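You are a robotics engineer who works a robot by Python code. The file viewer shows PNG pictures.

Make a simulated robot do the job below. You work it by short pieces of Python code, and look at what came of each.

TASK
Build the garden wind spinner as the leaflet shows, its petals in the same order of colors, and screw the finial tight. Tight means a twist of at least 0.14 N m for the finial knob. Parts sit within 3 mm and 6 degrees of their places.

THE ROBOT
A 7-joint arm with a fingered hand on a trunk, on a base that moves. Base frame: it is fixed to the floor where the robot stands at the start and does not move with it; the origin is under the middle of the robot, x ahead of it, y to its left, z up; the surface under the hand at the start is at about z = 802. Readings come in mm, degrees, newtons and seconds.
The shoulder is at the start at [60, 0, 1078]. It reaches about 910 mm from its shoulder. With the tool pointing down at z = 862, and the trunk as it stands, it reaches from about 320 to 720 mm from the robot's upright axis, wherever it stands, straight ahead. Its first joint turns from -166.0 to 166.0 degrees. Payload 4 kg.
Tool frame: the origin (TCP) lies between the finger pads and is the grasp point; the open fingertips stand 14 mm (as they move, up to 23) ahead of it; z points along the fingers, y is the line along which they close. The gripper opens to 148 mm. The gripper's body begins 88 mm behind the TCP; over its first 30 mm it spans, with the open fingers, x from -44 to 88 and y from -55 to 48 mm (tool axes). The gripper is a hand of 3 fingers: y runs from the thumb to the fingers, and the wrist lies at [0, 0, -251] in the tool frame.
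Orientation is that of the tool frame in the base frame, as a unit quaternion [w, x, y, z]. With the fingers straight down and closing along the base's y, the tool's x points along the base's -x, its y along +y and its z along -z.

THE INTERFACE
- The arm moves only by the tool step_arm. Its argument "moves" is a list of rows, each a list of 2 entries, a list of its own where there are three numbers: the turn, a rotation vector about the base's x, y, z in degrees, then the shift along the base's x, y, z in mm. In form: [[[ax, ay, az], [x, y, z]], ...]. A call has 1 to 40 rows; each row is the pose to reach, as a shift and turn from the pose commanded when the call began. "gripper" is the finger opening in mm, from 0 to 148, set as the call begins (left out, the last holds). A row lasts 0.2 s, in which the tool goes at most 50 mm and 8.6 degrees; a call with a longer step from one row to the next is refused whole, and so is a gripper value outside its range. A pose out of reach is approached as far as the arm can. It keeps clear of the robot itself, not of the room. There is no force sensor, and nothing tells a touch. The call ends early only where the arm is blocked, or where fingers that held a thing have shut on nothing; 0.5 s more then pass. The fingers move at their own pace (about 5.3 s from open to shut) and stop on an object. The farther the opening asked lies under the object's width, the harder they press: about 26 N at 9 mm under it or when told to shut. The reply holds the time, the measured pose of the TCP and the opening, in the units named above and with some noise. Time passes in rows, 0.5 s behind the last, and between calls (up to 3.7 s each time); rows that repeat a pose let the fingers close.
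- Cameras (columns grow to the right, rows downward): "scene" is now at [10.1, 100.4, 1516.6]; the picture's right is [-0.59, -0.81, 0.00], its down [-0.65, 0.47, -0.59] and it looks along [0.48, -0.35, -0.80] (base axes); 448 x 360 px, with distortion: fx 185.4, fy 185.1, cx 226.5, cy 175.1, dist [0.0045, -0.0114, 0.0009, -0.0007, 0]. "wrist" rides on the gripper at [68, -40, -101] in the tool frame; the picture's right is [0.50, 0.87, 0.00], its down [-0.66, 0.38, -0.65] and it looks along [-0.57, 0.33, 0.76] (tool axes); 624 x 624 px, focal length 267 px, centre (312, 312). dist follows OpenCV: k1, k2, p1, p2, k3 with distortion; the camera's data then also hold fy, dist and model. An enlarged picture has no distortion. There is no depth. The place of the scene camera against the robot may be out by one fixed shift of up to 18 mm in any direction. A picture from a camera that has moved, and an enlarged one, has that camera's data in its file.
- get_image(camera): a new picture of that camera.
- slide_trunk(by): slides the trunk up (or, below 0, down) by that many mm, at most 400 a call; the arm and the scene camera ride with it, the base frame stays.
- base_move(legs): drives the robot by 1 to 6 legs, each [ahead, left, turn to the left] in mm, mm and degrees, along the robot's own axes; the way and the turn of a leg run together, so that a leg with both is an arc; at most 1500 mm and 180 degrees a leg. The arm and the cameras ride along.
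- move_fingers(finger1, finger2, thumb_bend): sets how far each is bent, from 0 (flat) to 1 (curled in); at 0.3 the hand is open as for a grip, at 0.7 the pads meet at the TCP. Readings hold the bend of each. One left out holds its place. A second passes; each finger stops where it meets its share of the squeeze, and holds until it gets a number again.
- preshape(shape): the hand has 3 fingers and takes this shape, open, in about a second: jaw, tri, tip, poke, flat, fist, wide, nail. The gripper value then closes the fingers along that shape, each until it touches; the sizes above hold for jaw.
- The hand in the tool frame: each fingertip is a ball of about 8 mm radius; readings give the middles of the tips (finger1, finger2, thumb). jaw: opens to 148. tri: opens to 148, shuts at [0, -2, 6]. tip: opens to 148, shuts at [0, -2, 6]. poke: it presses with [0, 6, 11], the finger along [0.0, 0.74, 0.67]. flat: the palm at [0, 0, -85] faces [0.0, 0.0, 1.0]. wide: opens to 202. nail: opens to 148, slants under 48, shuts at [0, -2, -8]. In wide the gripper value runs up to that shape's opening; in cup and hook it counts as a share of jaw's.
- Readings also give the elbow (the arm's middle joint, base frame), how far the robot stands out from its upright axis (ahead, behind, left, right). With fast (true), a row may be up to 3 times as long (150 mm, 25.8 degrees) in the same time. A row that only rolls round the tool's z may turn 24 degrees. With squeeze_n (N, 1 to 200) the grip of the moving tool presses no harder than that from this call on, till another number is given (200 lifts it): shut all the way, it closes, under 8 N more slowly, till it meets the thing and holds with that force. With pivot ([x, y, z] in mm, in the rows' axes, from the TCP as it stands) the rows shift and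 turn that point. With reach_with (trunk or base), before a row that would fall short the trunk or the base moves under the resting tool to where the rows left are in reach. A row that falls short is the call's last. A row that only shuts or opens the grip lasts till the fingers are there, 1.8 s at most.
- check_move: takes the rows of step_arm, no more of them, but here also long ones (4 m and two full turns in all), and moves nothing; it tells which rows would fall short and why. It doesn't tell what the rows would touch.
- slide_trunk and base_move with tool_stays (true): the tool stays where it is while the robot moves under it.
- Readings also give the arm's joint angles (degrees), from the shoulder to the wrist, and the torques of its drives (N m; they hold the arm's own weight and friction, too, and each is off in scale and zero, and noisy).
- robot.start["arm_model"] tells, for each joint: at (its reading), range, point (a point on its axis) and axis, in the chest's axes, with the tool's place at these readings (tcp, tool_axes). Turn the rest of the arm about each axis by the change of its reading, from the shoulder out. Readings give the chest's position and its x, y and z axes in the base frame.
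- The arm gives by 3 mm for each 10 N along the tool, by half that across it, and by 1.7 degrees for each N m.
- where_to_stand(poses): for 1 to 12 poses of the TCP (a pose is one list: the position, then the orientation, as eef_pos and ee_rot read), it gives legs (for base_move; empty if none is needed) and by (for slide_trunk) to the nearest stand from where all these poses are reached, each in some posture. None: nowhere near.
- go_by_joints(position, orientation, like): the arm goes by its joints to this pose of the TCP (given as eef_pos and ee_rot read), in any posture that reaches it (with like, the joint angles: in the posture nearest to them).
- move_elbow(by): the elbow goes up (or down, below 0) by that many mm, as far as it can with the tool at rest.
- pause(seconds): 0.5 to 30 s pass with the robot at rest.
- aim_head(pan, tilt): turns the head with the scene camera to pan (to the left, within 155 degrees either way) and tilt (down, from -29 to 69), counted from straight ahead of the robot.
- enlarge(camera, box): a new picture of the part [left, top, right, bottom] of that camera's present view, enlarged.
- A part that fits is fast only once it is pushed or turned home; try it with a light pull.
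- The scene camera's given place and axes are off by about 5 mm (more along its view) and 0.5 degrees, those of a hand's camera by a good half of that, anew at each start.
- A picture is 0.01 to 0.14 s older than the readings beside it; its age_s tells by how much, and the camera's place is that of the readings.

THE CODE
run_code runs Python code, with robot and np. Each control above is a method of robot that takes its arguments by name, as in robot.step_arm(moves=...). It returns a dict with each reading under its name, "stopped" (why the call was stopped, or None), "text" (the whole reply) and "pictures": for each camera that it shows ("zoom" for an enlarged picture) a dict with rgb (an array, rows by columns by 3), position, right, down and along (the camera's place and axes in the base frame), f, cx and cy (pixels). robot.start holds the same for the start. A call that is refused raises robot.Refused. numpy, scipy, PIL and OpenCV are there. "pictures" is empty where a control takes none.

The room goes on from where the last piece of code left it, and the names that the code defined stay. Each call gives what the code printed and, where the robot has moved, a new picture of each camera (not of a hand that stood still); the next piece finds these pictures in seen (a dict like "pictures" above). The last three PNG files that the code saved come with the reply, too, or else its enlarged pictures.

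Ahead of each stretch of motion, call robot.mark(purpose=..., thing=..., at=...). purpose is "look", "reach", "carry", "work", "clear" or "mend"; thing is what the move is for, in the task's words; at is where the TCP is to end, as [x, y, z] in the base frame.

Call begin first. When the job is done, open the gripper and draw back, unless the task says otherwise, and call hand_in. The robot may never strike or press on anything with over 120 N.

Request:
begin()

```text
The code runs in /workdir/runs/start0.
t: 0.0
eef_pos: [379.7, -112.2, 1059.4]
ee_rot: [0.0, 0.0, 1.0, 0.001]
opening: 147.9
shape: jaw
bend: [0.3, 0.3, 0.3]
fingertips: [[70.5, 41.1, 6.2], [-70.5, 40.5, 6.2], [-0.5, -82.4, 6.4]]
joint angles: [-60.9, -4.9, -77.1, 116.3, -5.3, 64.9, -103.9]
joint torques: [-0.79, -1.05, 1.38, -4.54, -0.07, 0.0, 0.05]
elbow: [80.8, -32.5, 1413.5]
trunk travel left (down, up): [-513.0, 77.0]
robot x, y, heading: [1.1, 1.0, 0.1]
stands out: [462.0, 285.0, 304.0, 261.0]
chest position: [0.3, 0.4, 1078.1]
chest axes: [[1.0, 0.0, 0.0], [0.0, 1.0, 0.0], [0.0, 0.0, 1.0]]
head pan, tilt: [-35.8, 53.5]
at 0 s; pictures: scene, wrist
```

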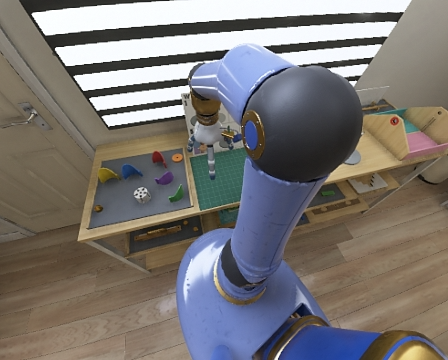

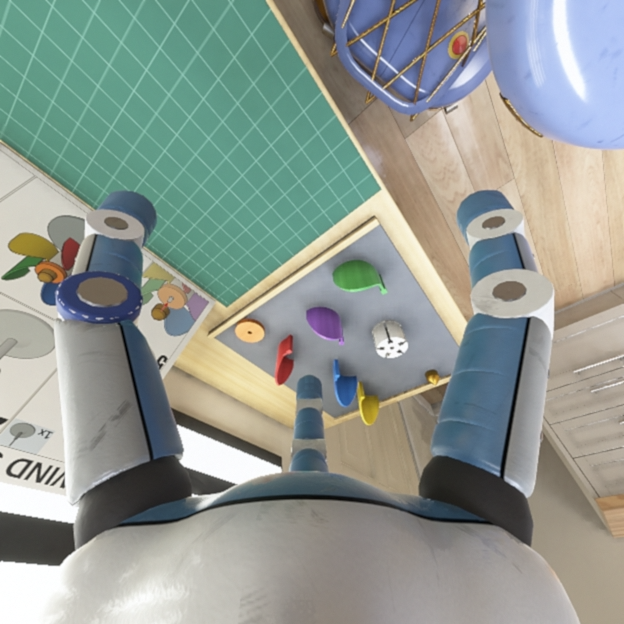

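```python
from PIL import Image
import cv2, json
print(robot.start.keys())
print(robot.start['arm_model'])
for k,v in robot.start['pictures'].items():
    print(k,{a:(b if a!='rgb' else b.shape) for a,b in v.items()})
def save(p,name,scale=1):
    im=Image.fromarray(p['rgb'] if isinstance(p,dict) else p)
    if scale!=1: im=im.resize((int(im.width*scale),int(im.height*scale)),Image.LANCZOS)
    im.save(name)
r=robot.enlarge(camera='scene',box=[80,130,200,240]); z1=r['pictures']['zoom']; save(z1,'a.png')
print({a:(b if a!='rgb' else b.shape) for a,b in z1.items()})
r=robot.enlarge(camera='scene',box=[170,80,270,170]); z2=r['pictures']['zoom']; save(z2,'b.png')
r=robot.enlarge(camera='scene',box=[320,70,448,200]); z3=r['pictures']['zoom']; save(z3,'c.png')
```

```text
dict_keys(['stopped', 'text', 't', 'eef_pos', 'ee_rot', 'opening', 'shape', 'bend', 'fingertips', 'joint angles', 'joint torques', 'elbow', 'trunk travel left (down, up)', 'robot x, y, heading', 'stands out', 'chest position', 'chest axes', 'head pan, tilt', 'pictures', 'arm_model'])
{'at': [-60.91, -4.88, -77.08, 116.28, -5.26, 64.9, -103.89], 'range': [[-164.0, 164.0], [-84.0, 118.0], [-147.0, 147.0], [2.0, 147.0], [-164.0, 164.0], [-115.0, 115.0], [-172.0, 172.0]], 'point': [[60.0, 0.0, -161.7], [60.0, 0.0, 0.2], [55.8, -7.6, 100.8], [81.1, -35.3, 336.3], [186.2, -64.7, 325.3], [379.6, -112.5, 232.0], [379.6, -112.5, 162.0]], 'axis': [[0.0, 0.0, -1.0], [-0.8739, 0.4862, 0.0], [-0.0414, -0.0744, 0.9964], [0.2768, 0.9573, 0.083], [0.8791, -0.2174, -0.4241], [0.2401, 0.9708, 0.0001], [0.0, 0.0001, -1.0]], 'slides': [False, False, False, False, False, False, False], 'tcp': [379.6, -112.5, -18.6], 'tool_axes': [[-1.0, 0.0, 0.0], [0.0, 1.0, 0.0001], [0.0, 0.0001, -1.0]]}
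scene {'position': array([  10.1,  100.4, 1516.6]), 'right': array([-0.5853, -0.8108,  0.    ]), 'down': array([-0.6518,  0.4705, -0.5948]), 'along': array([ 0.4823, -0.3481, -0.8039]), 'f': 185.4, 'cx': 226.5, 'cy': 175.1, 'fy': 185.1, 'dist': array([ 0.0045, -0.0114,  0.0009, -0.0007,  0.    ]), 'model': 'radial', 'age_s': 0.054, 'rgb': (360, 448, 3)}
wrist {'position': array([ 310.7, -153.2, 1161.9]), 'right': array([-5.007e-01,  8.656e-01,  1.000e-04]), 'down': array([0.6562, 0.3795, 0.6522]), 'along': array([ 0.5646,  0.3266, -0.7579]), 'f': 267.2, 'cx': 312.0, 'cy': 312.0, 'age_s': 0.02, 'rgb': (624, 624, 3)}
{'position': array([  10.1,  100.4, 1516.6]), 'right': array([-0.5853, -0.8108,  0.    ]), 'down': array([-0.6518,  0.4705, -0.5948]), 'along': array([ 0.4823, -0.3481, -0.8039]), 'f': 602.7, 'cx': 505.3, 'cy': 147.3, 'age_s': 0.054, 'rgb': (358, 448, 3)}
at 0 s; pictures: a.png, b.png, c.png
```

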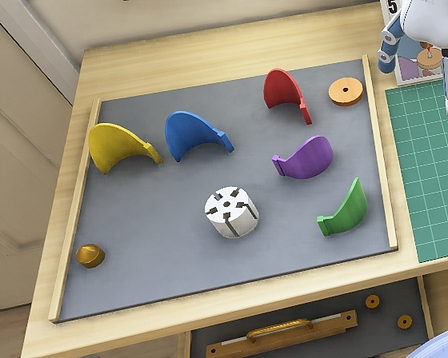

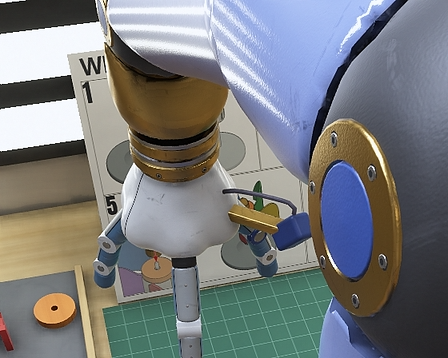

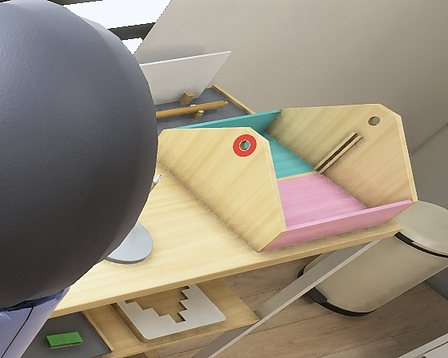

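```python
r=robot.enlarge(camera='wrist',box=[0,150,230,380]); z1=r['pictures']['zoom']; save(z1,'a.png')
print({a:(b if a!='rgb' else b.shape) for a,b in z1.items()})
r=robot.enlarge(camera='wrist',box=[0,300,220,520]); z2=r['pictures']['zoom']; save(z2,'b.png')
r=robot.enlarge(camera='wrist',box=[220,220,460,460]); z3=r['pictures']['zoom']; save(z3,'c.png')
W0=z3
```

```text
{'position': array([ 310.7, -153.2, 1161.9]), 'right': array([-5.007e-01,  8.656e-01,  1.000e-04]), 'down': array([0.6562, 0.3795, 0.6522]), 'along': array([ 0.5646,  0.3266, -0.7579]), 'f': 724.9, 'cx': 846.5, 'cy': 439.5, 'age_s': 0.02, 'rgb': (624, 624, 3)}
at 0 s; pictures: a.png, b.png, c.png
```

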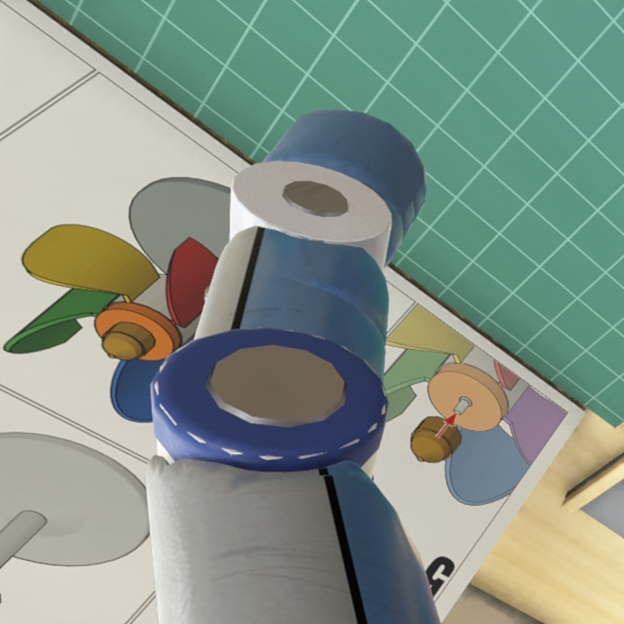

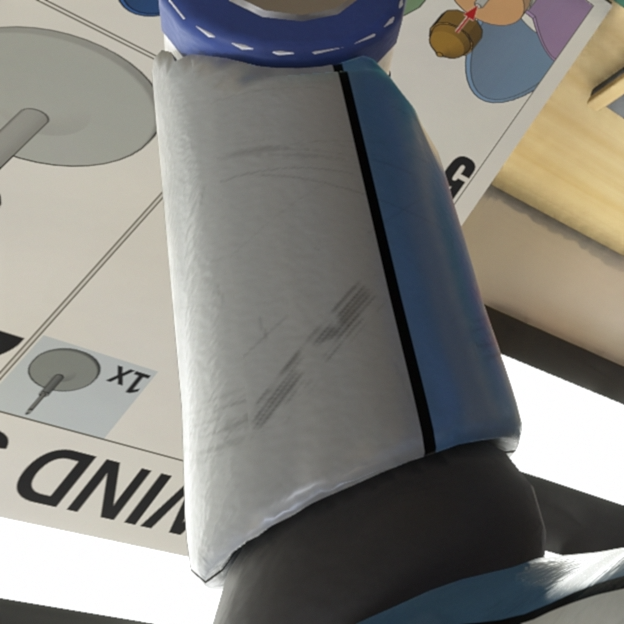

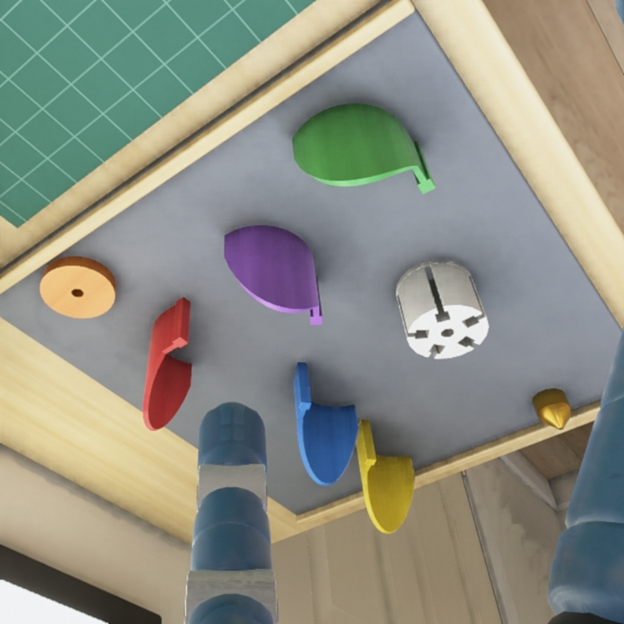

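```python
from scipy.spatial.transform import Rotation as R
from scipy.optimize import least_squares
np.set_printoptions(precision=2,suppress=True,linewidth=150)
def ray(p,u,v):
    if 'dist' in p:
        K=np.array([[p['f'],0,p['cx']],[0,p['fy'],p['cy']],[0,0,1]])
        x,y=cv2.undistortPoints(np.array([[[u,v]]],float),K,np.array(p['dist']))[0,0]
    else:
        x,y=(u-p['cx'])/p['f'],(v-p['cy'])/p['f']
    d=p['along']+x*p['right']+y*p['down']
    return np.array(p['position']),d/np.linalg.norm(d)
def onz(p,u,v,z):
    o,d=ray(p,u,v); return o+d*(z-o[2])/d[2]
def proj(p,X):
    X=np.atleast_2d(X)-p['position']
    z=X@p['along']
    return np.stack([p['cx']+p['f']*(X@p['right'])/z,p['cy']+p.get('fy',p['f'])*(X@p['down'])/z],-1)
def tri(obs):
    A=np.zeros((3,3));b=np.zeros(3);rs=[]
    for p,u,v in obs:
        o,d=ray(p,u,v);M=np.eye(3)-np.outer(d,d);A+=M;b+=M@o;rs.append((o,M))
    X=np.linalg.solve(A,b)
    return X,[round(float(np.linalg.norm(M@(X-o))),2) for o,M in rs]
def zoom(cam,c,w):
    if cam=='scene': h=w*360/448
    else: h=w
    return robot.enlarge(camera=cam,box=[int(round(c[0]-w/2)),int(round(c[1]-h/2)),int(round(c[0]+w/2)),int(round(c[1]+h/2))])['pictures']['zoom']
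S0=robot.start['pictures']['scene']
sa=zoom('scene',(122,192),70); save(sa,'a.png',2)
sb=zoom('scene',(165,178),70); save(sb,'b.png',2)
sc=zoom('scene',(352,148),60); save(sc,'c.png',2)
for n,uv in dict(hub=(142,197),fin=(98,209),cap=(177,158),stand=(352,158),tabFL=(79,240),tabF=(340,181),leafL=(193,157)).items(): print(n,onz(S0,*uv,802))
```

```text
hub [559.29 162.81 802.  ]
fin [611.94 334.66 802.  ]
cap [676.76 -66.82 802.  ]
stand [ 149.36 -798.58  802.  ]
tabFL [518.26 426.73 802.  ]
tabF [  99.57 -620.73  802.  ]
leafL [ 634.65 -136.93  802.  ]
at 0 s; pictures: a.png, b.png, c.png
```

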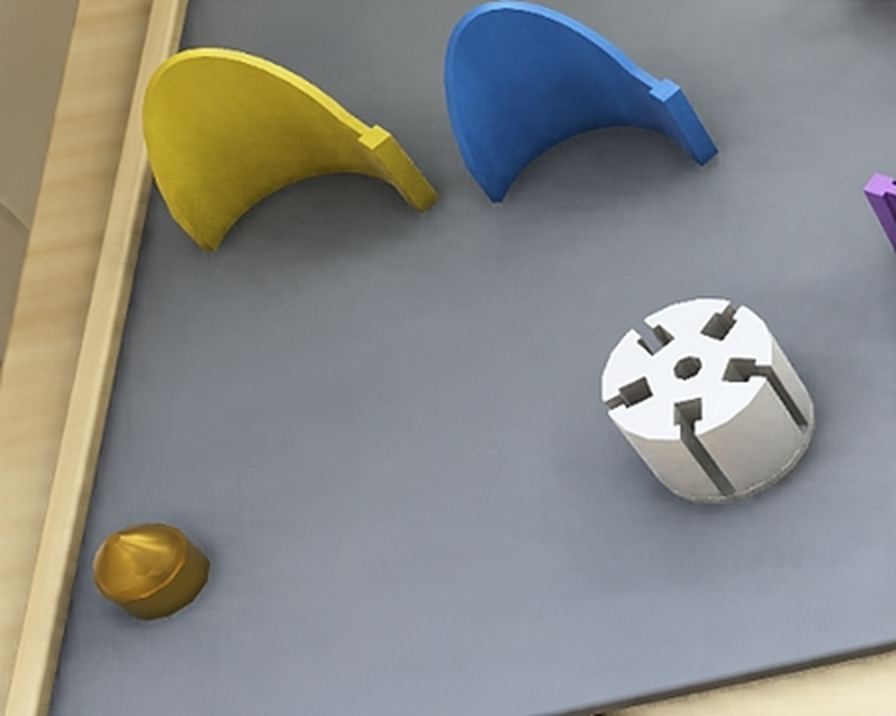

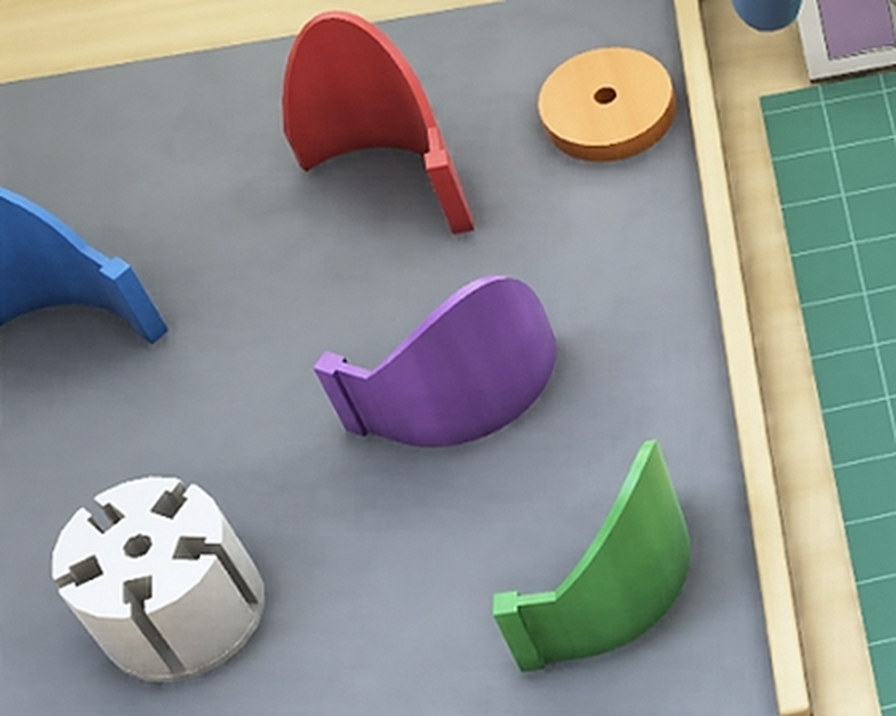

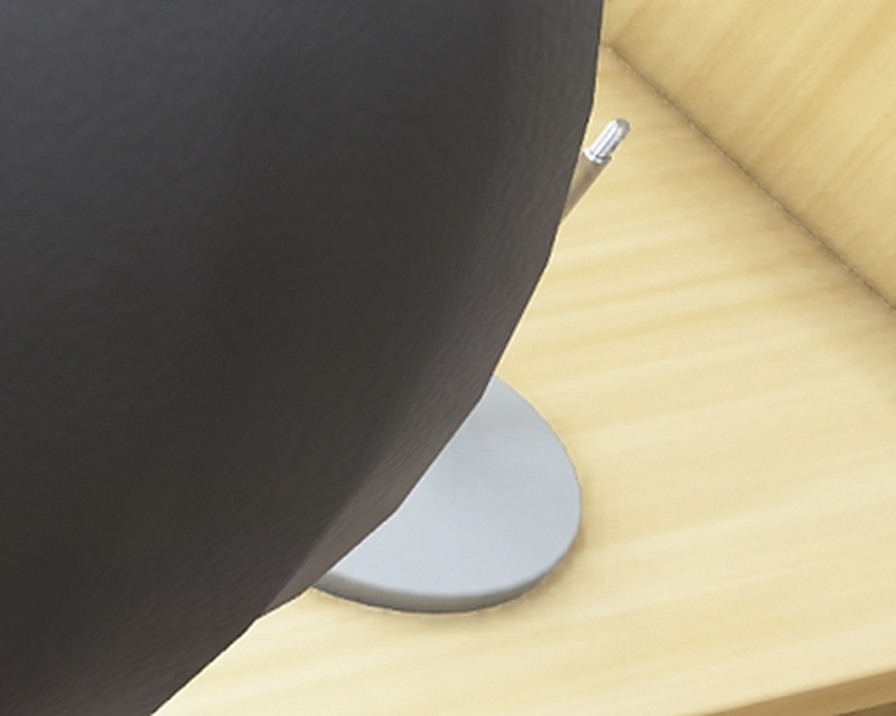

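```python
AM=robot.start['arm_model']
def fk(q,chest=None,axes=None):
    T=np.eye(4);pts=[]
    for i in range(7):
        a=np.array(AM['axis'][i]);a=a/np.linalg.norm(a);p=np.array(AM['point'][i])
        pts.append((T@np.r_[p,1])[:3])
        Ri=R.from_rotvec(a*np.radians(q[i]-AM['at'][i])).as_matrix()
        Ti=np.eye(4);Ti[:3,:3]=Ri;Ti[:3,3]=p-Ri@p
        T=T@Ti
    P=(T@np.r_[AM['tcp'],1])[:3];Rt=T[:3,:3]@np.array(AM['tool_axes']).T
    return P,Rt,np.array(pts)
def ortho(p,z,xr,yr,s):
    # image: up=+x, left=+y
    xs=np.arange(xr[1],xr[0],-s);ys=np.arange(yr[1],yr[0],-s)
    X,Y=np.meshgrid(xs,ys,indexing='ij')
    P=np.stack([X,Y,np.full_like(X,z)],-1).reshape(-1,3).astype(float)
    uv=proj(p,P);bad=((P-p['position'])@p['along'])<=0;uv[bad]=-10
    uv=uv.reshape(X.shape+(2,)).astype(np.float32)
    return cv2.remap(p['rgb'],uv[...,0],uv[...,1],cv2.INTER_CUBIC)
a=ortho(S0,802,(-100,1000),(-1200,600),2);b=ortho(robot.start['pictures']['wrist'],802,(-100,1000),(-1200,600),2)
save(np.vstack([a,b]),'a.png')
print(tri([(sb,137/2,545/2),(W0,447,333)]),tri([(sb,605/2,95/2),(W0,77.5,293)]),tri([(sa,117/2,535/2),(W0,560,428)]))
```

```text
(array([556.14, 156.62, 836.45]), [0.67, 0.67]) (array([689.65, -72.72, 793.42]), [1.63, 1.63]) (array([609.9 , 329.52, 825.2 ]), [1.83, 1.83])
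at 0 s; pictures: a.png
```

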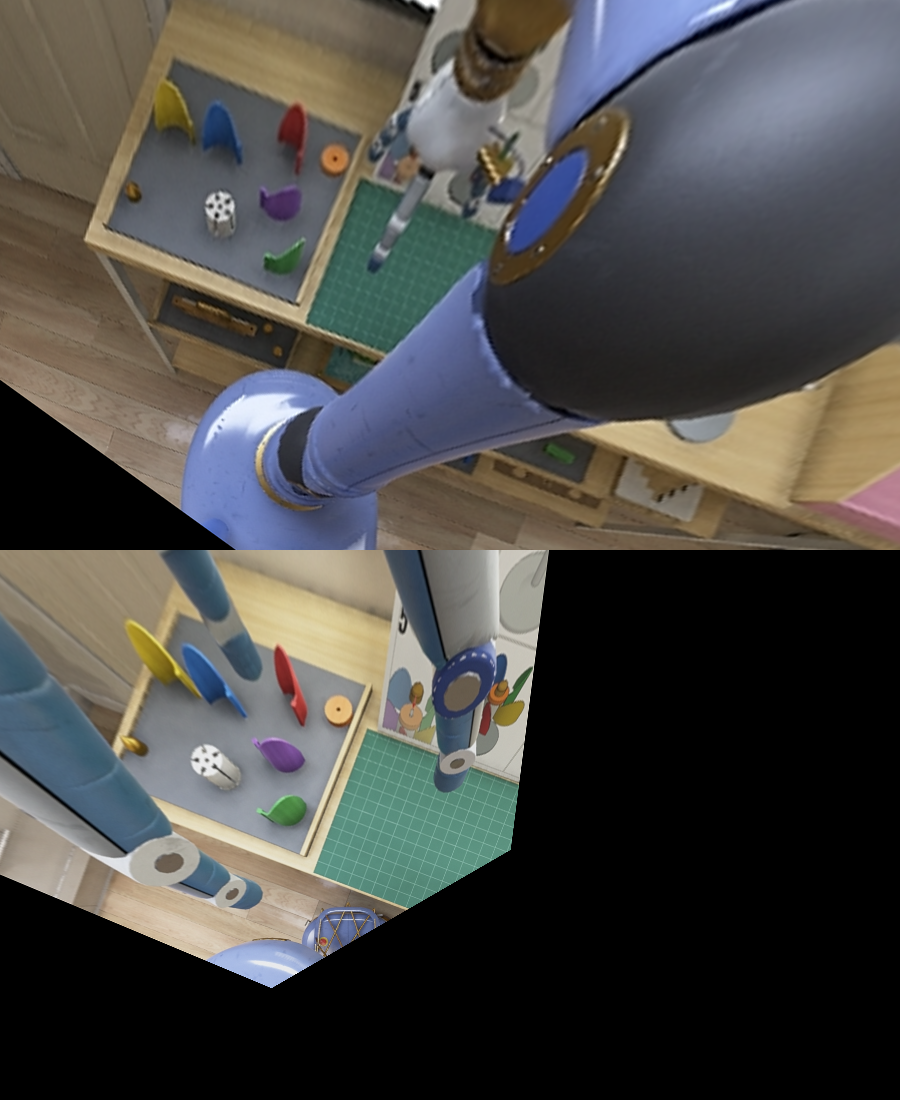

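```python
def q2R(q): return R.from_quat([q[1],q[2],q[3],q[0]])
def R2q(r):
    q=r.as_quat(); return [float(q[3]),float(q[0]),float(q[1]),float(q[2])]
DOWN=R.from_matrix(np.diag([-1.,1,-1]))
def Rz(a): return R.from_euler('z',a,degrees=True)
def down(a): return Rz(a)*DOWN
class St: pass
G=St(); G.p=np.array([380.,-112.2,1059.5]); G.r=DOWN; G.last=robot.start
def show(r,keys=('t','eef_pos','ee_rot','opening','bend','fingertips','joint angles','joint torques','elbow','chest position','robot x, y, heading')):
    print('stopped:',r['stopped']); print('; '.join(f"{k}={r[k]}" for k in keys if k in r))
def plan(wps,v=45,w=8,ease=True,smooth=0):
    # wps: list of (pos,rot); returns absolute poses, one per row
    P=[G.p]+[np.array(x[0],float) for x in wps]; Rs=[G.r]+[x[1] for x in wps]
    cost=[]
    for i in range(len(wps)):
        cost.append(max(np.linalg.norm(P[i+1]-P[i])/v,np.degrees((Rs[i+1]*Rs[i].inv()).magnitude())/w,1e-6))
    cum=np.r_[0,np.cumsum(cost)];T=cum[-1]
    if ease and T>1.2:
        n=int(np.ceil(T+1.0)); st=np.ones(n); st[0]=.55; st[-1]=.45
    else:
        n=int(np.ceil(T-1e-9)); st=np.ones(max(n,1))
    ss=np.cumsum(st)/st.sum()*T
    def at(s):
        s=min(max(s,0),T);i=min(np.searchsorted(cum,s,side='right')-1,len(wps)-1);f=(s-cum[i])/cost[i]
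        return P[i]+f*(P[i+1]-P[i]),R.from_rotvec((Rs[i+1]*Rs[i].inv()).as_rotvec()*f)*Rs[i]
    out=[]
    for s in ss:
        p,r=at(s)
        h=min(smooth,s,T-s)
        if h>1e-6: p=np.mean([at(s+d)[0] for d in np.linspace(-h,h,9)],0)
        out.append((p,r))
    return out
def rows(ps): return [[[round(float(x),3) for x in np.degrees((r*G.r.inv()).as_rotvec())],[round(float(x),3) for x in p-G.p]] for p,r in ps]
def run(ps,**kw):
    r=robot.step_arm(moves=rows(ps),**kw); G.last=r
    if r['stopped']:
        print('STOPPED',r['stopped']); G.p=np.array(r['eef_pos']); G.r=q2R(r['ee_rot'])
    else: G.p,G.r=ps[-1]
    return r
def go(wps,v=45,w=8,ease=True,smooth=0,**kw): return run(plan(wps,v,w,ease,smooth),**kw)
tgt=[290,-340,1090]
robot.mark(purpose='reach',thing='wind spinner stand',at=tgt)
r=go([(tgt,down(-75))]); show(r)
```

```text
stopped: None
t=2.8; eef_pos=[290.2, -339.1, 1090.0]; ee_rot=[-0.001, 0.61, 0.793, -0.001]; opening=147.9; bend=[0.3, 0.3, 0.3]; fingertips=[[70.5, 41.1, 6.2], [-70.5, 40.5, 6.2], [-0.5, -82.4, 6.4]]; joint angles=[-71.9, -17.6, -116.3, 98.3, -16.4, 74.5, -55.8]; joint torques=[-0.47, 9.29, 3.76, -4.39, -0.1, -0.1, -0.01]; elbow=[54.3, -120.6, 1393.0]; chest position=[0.3, 0.4, 1078.4]; robot x, y, heading=[1.1, 1.0, 0.1]
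at 3 s; pictures: scene, wrist
```

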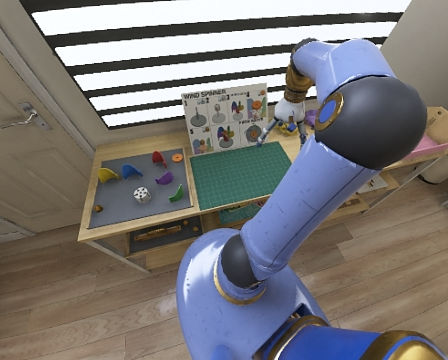

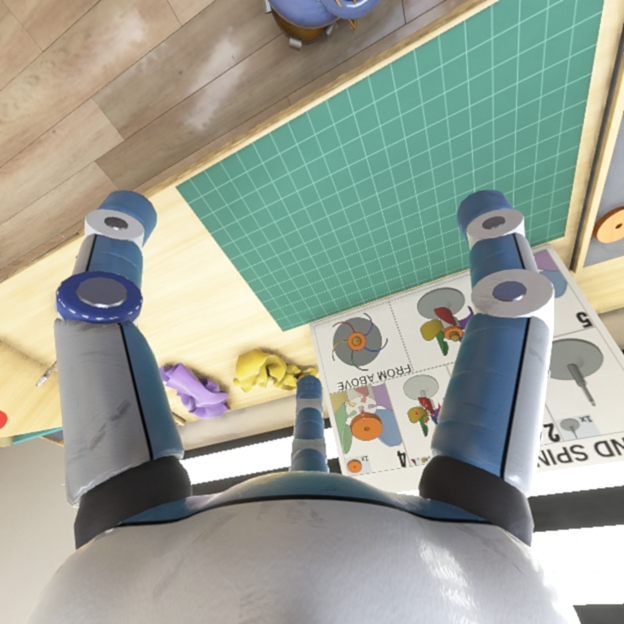

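```python
S1=seen['scene'];W1=seen['wrist']
la=zoom('scene',(228,119),96); save(la,'a.png',2.5)
lb=zoom('wrist',(360,350),90); save(lb['rgb'][::-1,::-1],'b.png',1.5)
lc=zoom('wrist',(390,425),125); save(lc['rgb'][::-1,::-1],'c.png',1.5)
```

```text
at 3 s; pictures: a.png, b.png, c.png
```

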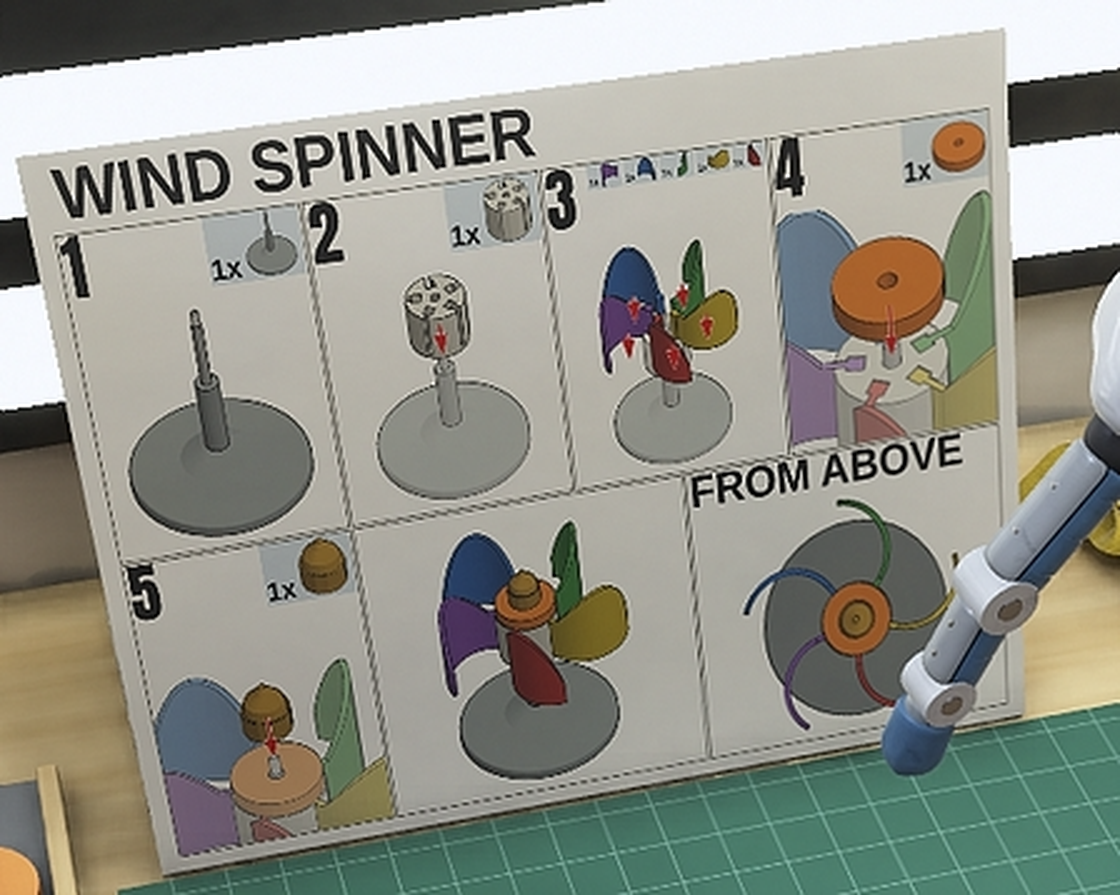

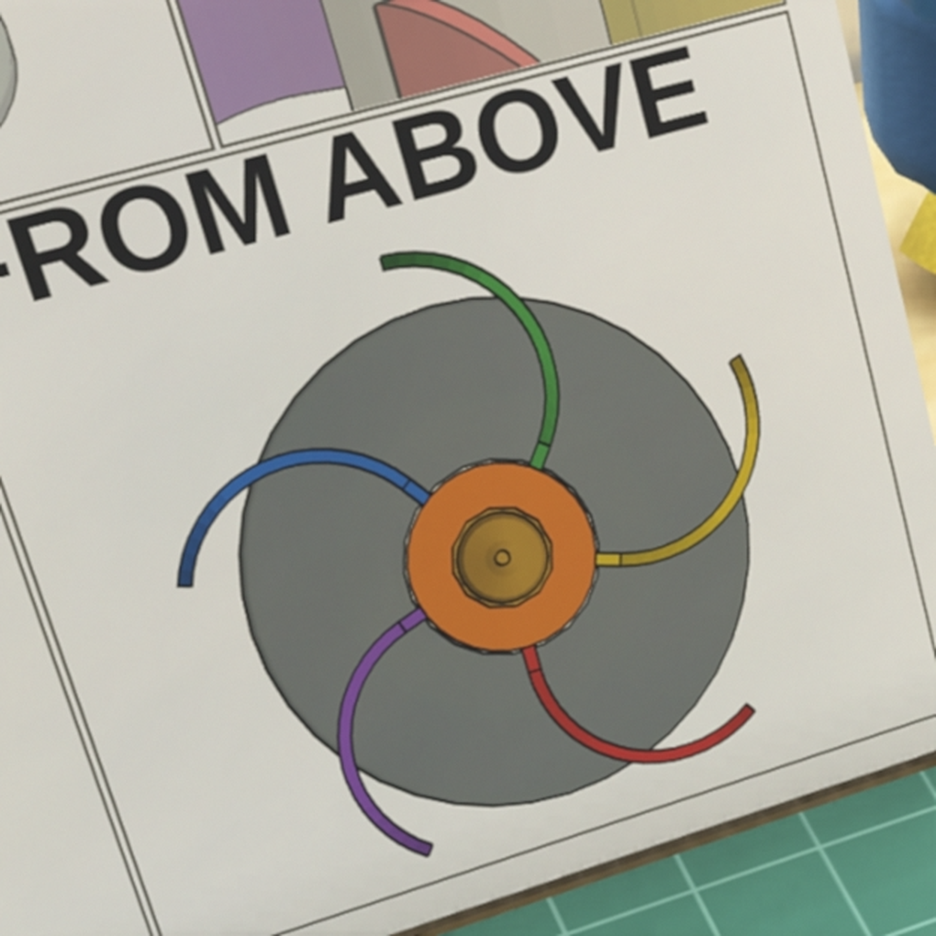

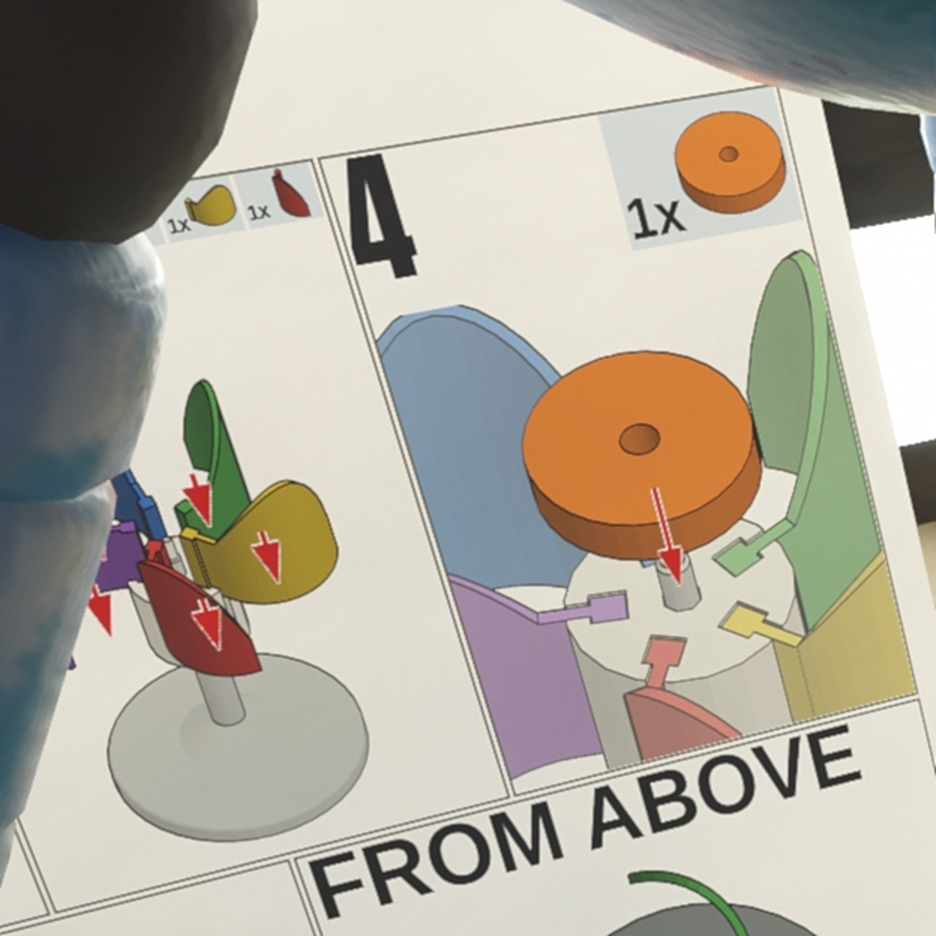

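```python
ld=zoom('scene',(212,109),52); save(ld,'a.png',2)
le=zoom('scene',(246,106),52); save(le,'b.png',2)
lf=zoom('wrist',(50,375),90); save(lf,'c.png',1)
```

```text
at 3 s; pictures: a.png, b.png, c.png
```

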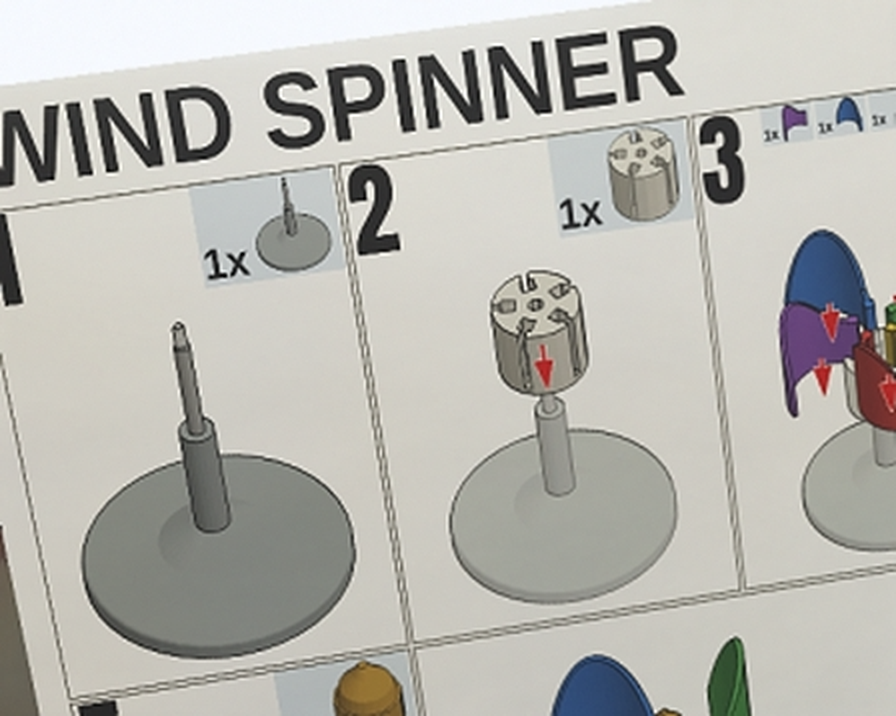

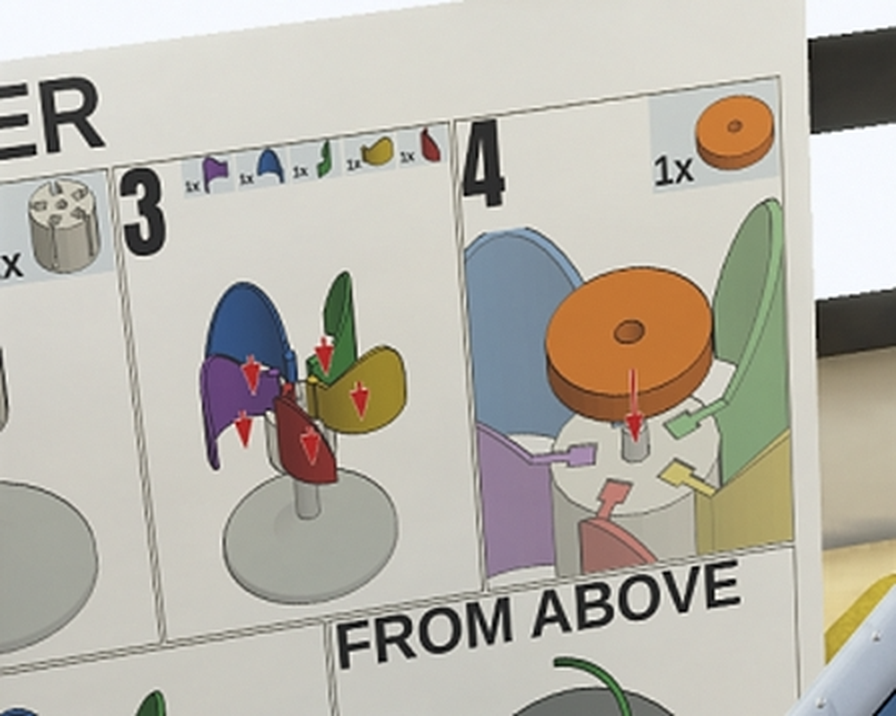

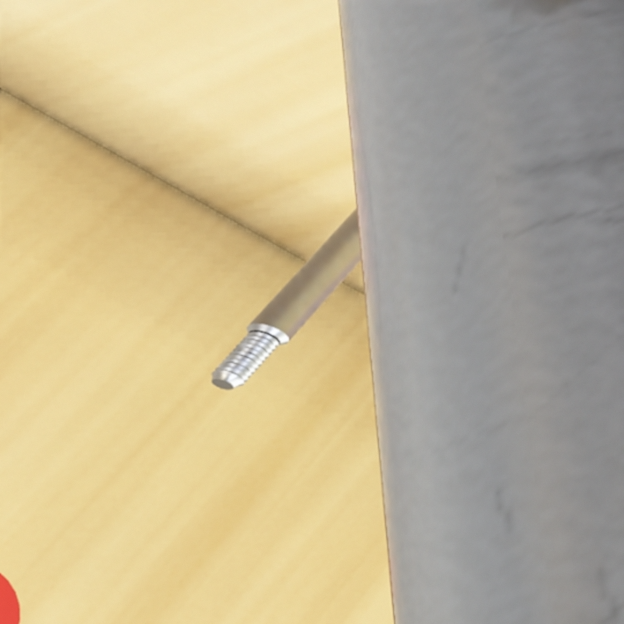

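```python
tip,e=tri([(sc,623/2,123/2),(lf,222,385)]);print(tip,e)
W00=robot.start['pictures']['wrist']
print('mat back-left',tri([(W00,227.5,306),(W1,573,233),(S1,189.5,157.5)]))
print('mat front-right',tri([(W1,176,187),(S1,298,181)]))
print('mat back-right',tri([(W1,283,331),(S1,278,141)]))
print('mat front-left',tri([(W00,382,189),(S1,199.5,210)]))
for z in (780,790,800):
    print(z,[onz(sc,u/2,v/2,z) for u,v in [(430,612),(581,520),(312,586)]])
    print('edge',onz(W1,0,282,z),onz(W1,470,0,z),onz(W00,275,0,z),onz(W00,467,322,z))
for n,uv in dict(boxFL=(400,162),boxtop=(395,117)).items(): print(n,onz(S0,*uv,790))
print('box side base',onz(sc,603/2,43/2,790),onz(sc,896/2,310/2,790),onz(lf,0,88,790),onz(lf,362,293,790))
```

```text
[ 182.86 -796.35  963.87] [9.12, 9.12]
mat back-left (array([ 649.03, -126.09,  794.62]), [6.1, 3.46, 3.04])
mat front-right (array([ 195.84, -449.2 ,  846.54]), [20.61, 20.61])
mat back-right (array([ 560.2 , -728.19,  645.53]), [1.57, 1.57])
mat front-left (array([361.33, -15.09, 784.43]), [4.61, 4.61])
780 [array([ 128.68, -777.8 ,  780.  ]), array([ 121.64, -860.72,  780.  ]), array([ 159.86, -754.9 ,  780.  ])]
edge [  21.21 -895.17  780.  ] [ 303.95 -125.4   780.  ] [ 277.45 -212.61  780.  ] [466.24 285.71 780.  ]
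790 [array([ 127.07, -765.88,  790.  ]), array([ 120.13, -847.67,  790.  ]), array([ 157.82, -743.29,  790.  ])]
edge [  26.38 -880.4   790.  ] [ 302.29 -129.23  790.  ] [ 278.32 -211.06  790.  ] [462.16 274.22 790.  ]
800 [array([ 125.46, -753.96,  800.  ]), array([ 118.61, -834.62,  800.  ]), array([ 155.79, -731.68,  800.  ])]
edge [  31.56 -865.63  800.  ] [ 300.64 -133.05  800.  ] [ 279.19 -209.5   800.  ] [458.09 262.73 800.  ]
boxFL [ -11.33 -993.98  790.  ]
boxtop [  190.28 -1364.61   790.  ]
box side base [  260.26 -1099.37   790.  ] [  109.35 -1042.69   790.  ] [   60.97 -1074.34   790.  ] [  171.43 -1115.4    790.  ]
at 3 s; pictures: none, as the robot has not moved
```

```python
import time
t0=time.time()
for i in range(5):
    r=robot.get_image(camera='wrist');p=r['pictures']['wrist']
    print(r.get('t'),r.get('eef_pos'),r.get('ee_rot'),r.get('joint torques'),p['position'],p['along'].tolist(),p['right'].tolist())
print(r['text'],time.time()-t0)
for p,rr in ((W00,robot.start),(W1,G.last)):
    Rt=q2R(rr['ee_rot']);print(Rt.inv().apply(p['position']-rr['eef_pos']),[np.round(Rt.inv().apply(p[k]),4).tolist() for k in ('right','down','along')])
```

```text
None None None None [ 235.4 -283.7 1193.9] [0.4585, -0.4627, -0.7588] [0.7089, 0.7053, -0.0018]
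None None None None [ 235.4 -283.7 1193.9] [0.4585, -0.4627, -0.7588] [0.7089, 0.7053, -0.0018]
None None None None [ 235.4 -283.7 1193.9] [0.4585, -0.4627, -0.7588] [0.7089, 0.7053, -0.0018]
None None None None [ 235.4 -283.7 1193.9] [0.4585, -0.4627, -0.7588] [0.7089, 0.7053, -0.0018]
None None None None [ 235.4 -283.7 1193.9] [0.4585, -0.4627, -0.7588] [0.7089, 0.7053, -0.0018]
taken 3.278864622116089
[  69.    -40.79 -102.58] [[0.5007, 0.8656, 0.0016], [-0.6562, 0.3808, -0.6514], [-0.5646, 0.3251, 0.7586]]
[  67.64  -39.05 -103.77] [[0.4999, 0.8661, -0.0004], [-0.6564, 0.3785, -0.6527], [-0.5651, 0.3266, 0.7577]]
at 3 s; pictures: none, as the robot has not moved
```

```python
ang=np.radians(-20.9);N=np.array([np.cos(ang),np.sin(ang),0]);T=np.array([-np.sin(ang),np.cos(ang),0])
for z in (0,100,200): print(z,onz(W1,297,48,z),onz(W1,297,48,z)@N, onz(W00,412,118,z)@N)
for p,uv in ((W1,(0,282)),(W1,(470,0)),(W00,(275,0)),(W00,(467,322))): X=onz(p,*uv,800);print(X@N,X@T)
print(G.last['stands out'])
print(robot.where_to_stand(poses=[[185,-800,880]+R2q(down(-90)),[185,-800,1020]+R2q(down(-90))])['text'])
z=zoom('scene',(360,240),170);save(z,'a.png',2)
```

```text
0 [ 141.   -259.54    0.  ] 224.3123332513885 131.2153479279052
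100 [ 148.91 -261.57  100.  ] 232.4207150598113 149.60714100298955
200 [ 156.81 -263.59  200.  ] 240.52909686823406 167.99893407807394
338.2830171797123 -797.4135587519207
328.3207431558898 -17.050065209158035
335.56011874095617 -96.11987383000181
334.22634837045786 408.86102187600284
[359.0, 285.0, 304.0, 409.0]
legs: [[-150.0, -375.0, 0.0]]
by: 0.0
at 3 s; pictures: scene, wrist, a.png
```

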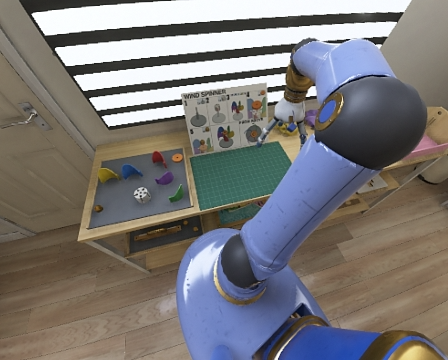

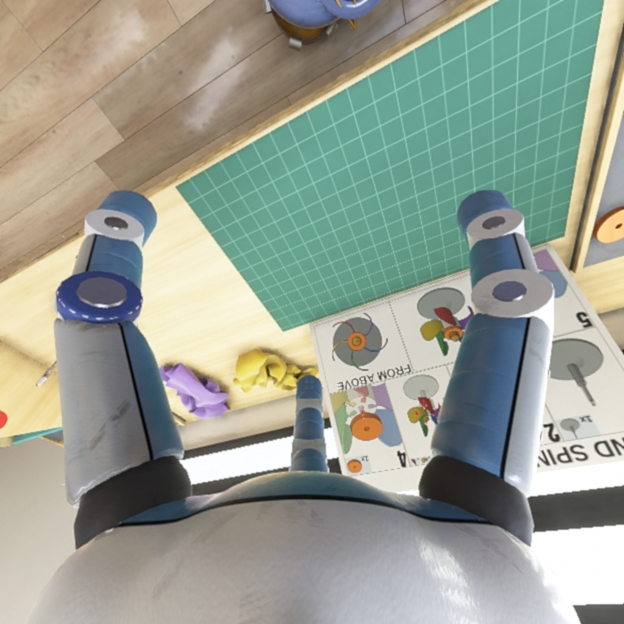

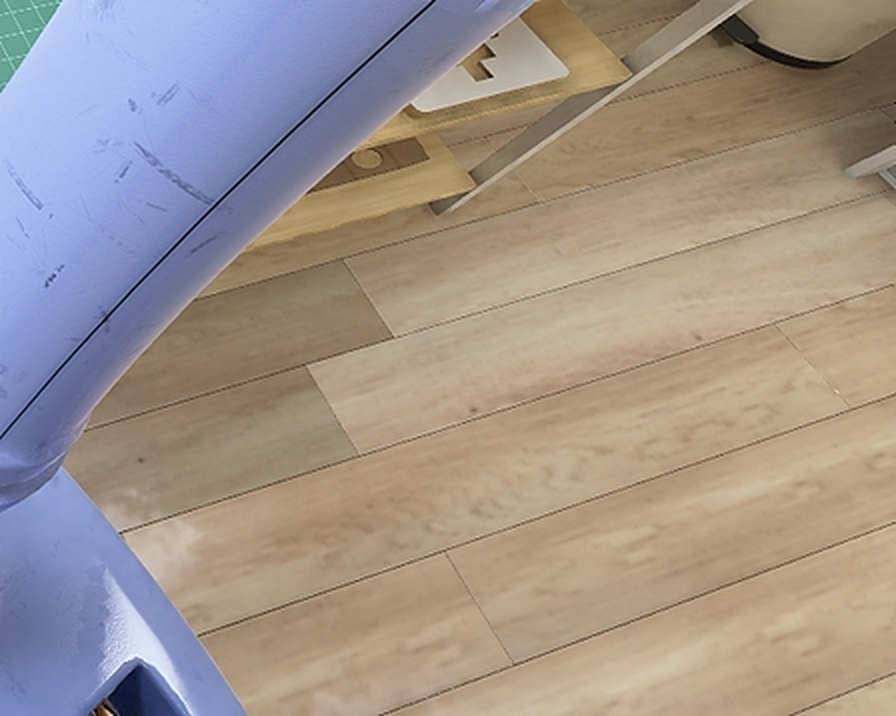

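```python
def sync(r):
    G.last=r;G.p=np.array(r['eef_pos']);G.r=q2R(r['ee_rot'])
robot.mark(purpose='reach',thing='wind spinner stand',at=[165,-655,1090])
r=robot.base_move(legs=[[-125,-315,0]]);show(r);sync(r)
```

```text
stopped: None
t=5.8; eef_pos=[166.6, -652.1, 1091.0]; ee_rot=[-0.002, 0.609, 0.794, -0.001]; opening=147.9; bend=[0.3, 0.3, 0.3]; fingertips=[[70.5, 41.1, 6.2], [-70.5, 40.5, 6.2], [-0.5, -82.4, 6.4]]; joint angles=[-72.0, -17.7, -116.3, 98.2, -16.5, 74.5, -55.8]; joint torques=[-0.39, 8.92, 3.32, -4.37, -0.16, -0.12, 0.11]; elbow=[-68.1, -435.7, 1392.4]; chest position=[-124.7, -312.3, 1079.1]; robot x, y, heading=[-124.7, -312.7, -0.0]
at 6 s; pictures: scene, wrist
```

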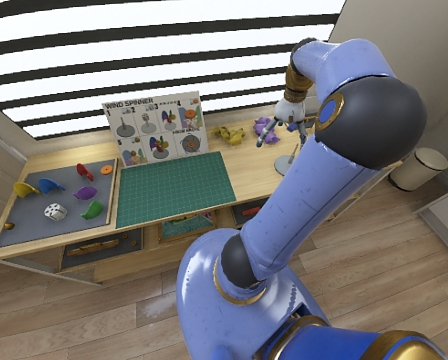

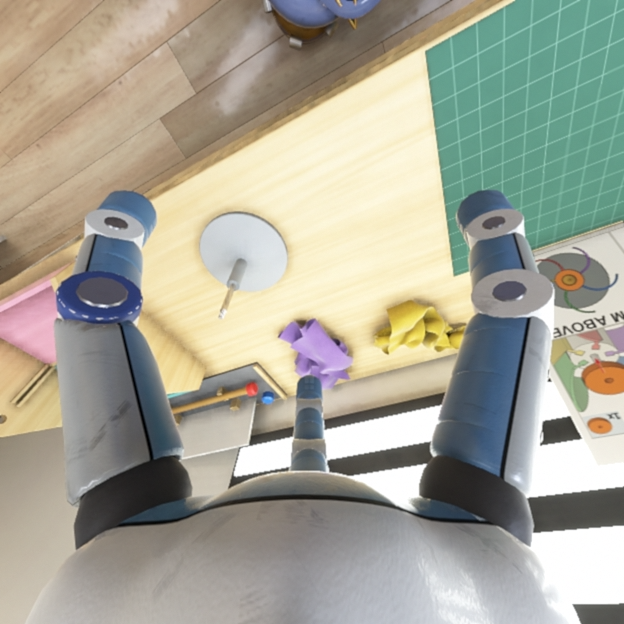

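```python
S2=seen['scene'];W2=seen['wrist']
z2=zoom('wrist',(242,265),124);save(z2,'a.png',2)
s2=zoom('scene',(292,157),50);save(s2,'b.png',2)
print(tri([(W1,176,187),(W2,426,51)]),tri([(W1,283,331),(W2,454,276)]))
Rt=q2R(r['ee_rot']);print(Rt.inv().apply(W2['position']-r['eef_pos']))
```

```text
(array([ 177.76, -495.24,  799.19]), [0.85, 0.85]) (array([ 467.98, -604.38,  797.41]), [0.94, 0.94])
[  68.01  -40.51 -102.41]
at 6 s; pictures: a.png, b.png
```

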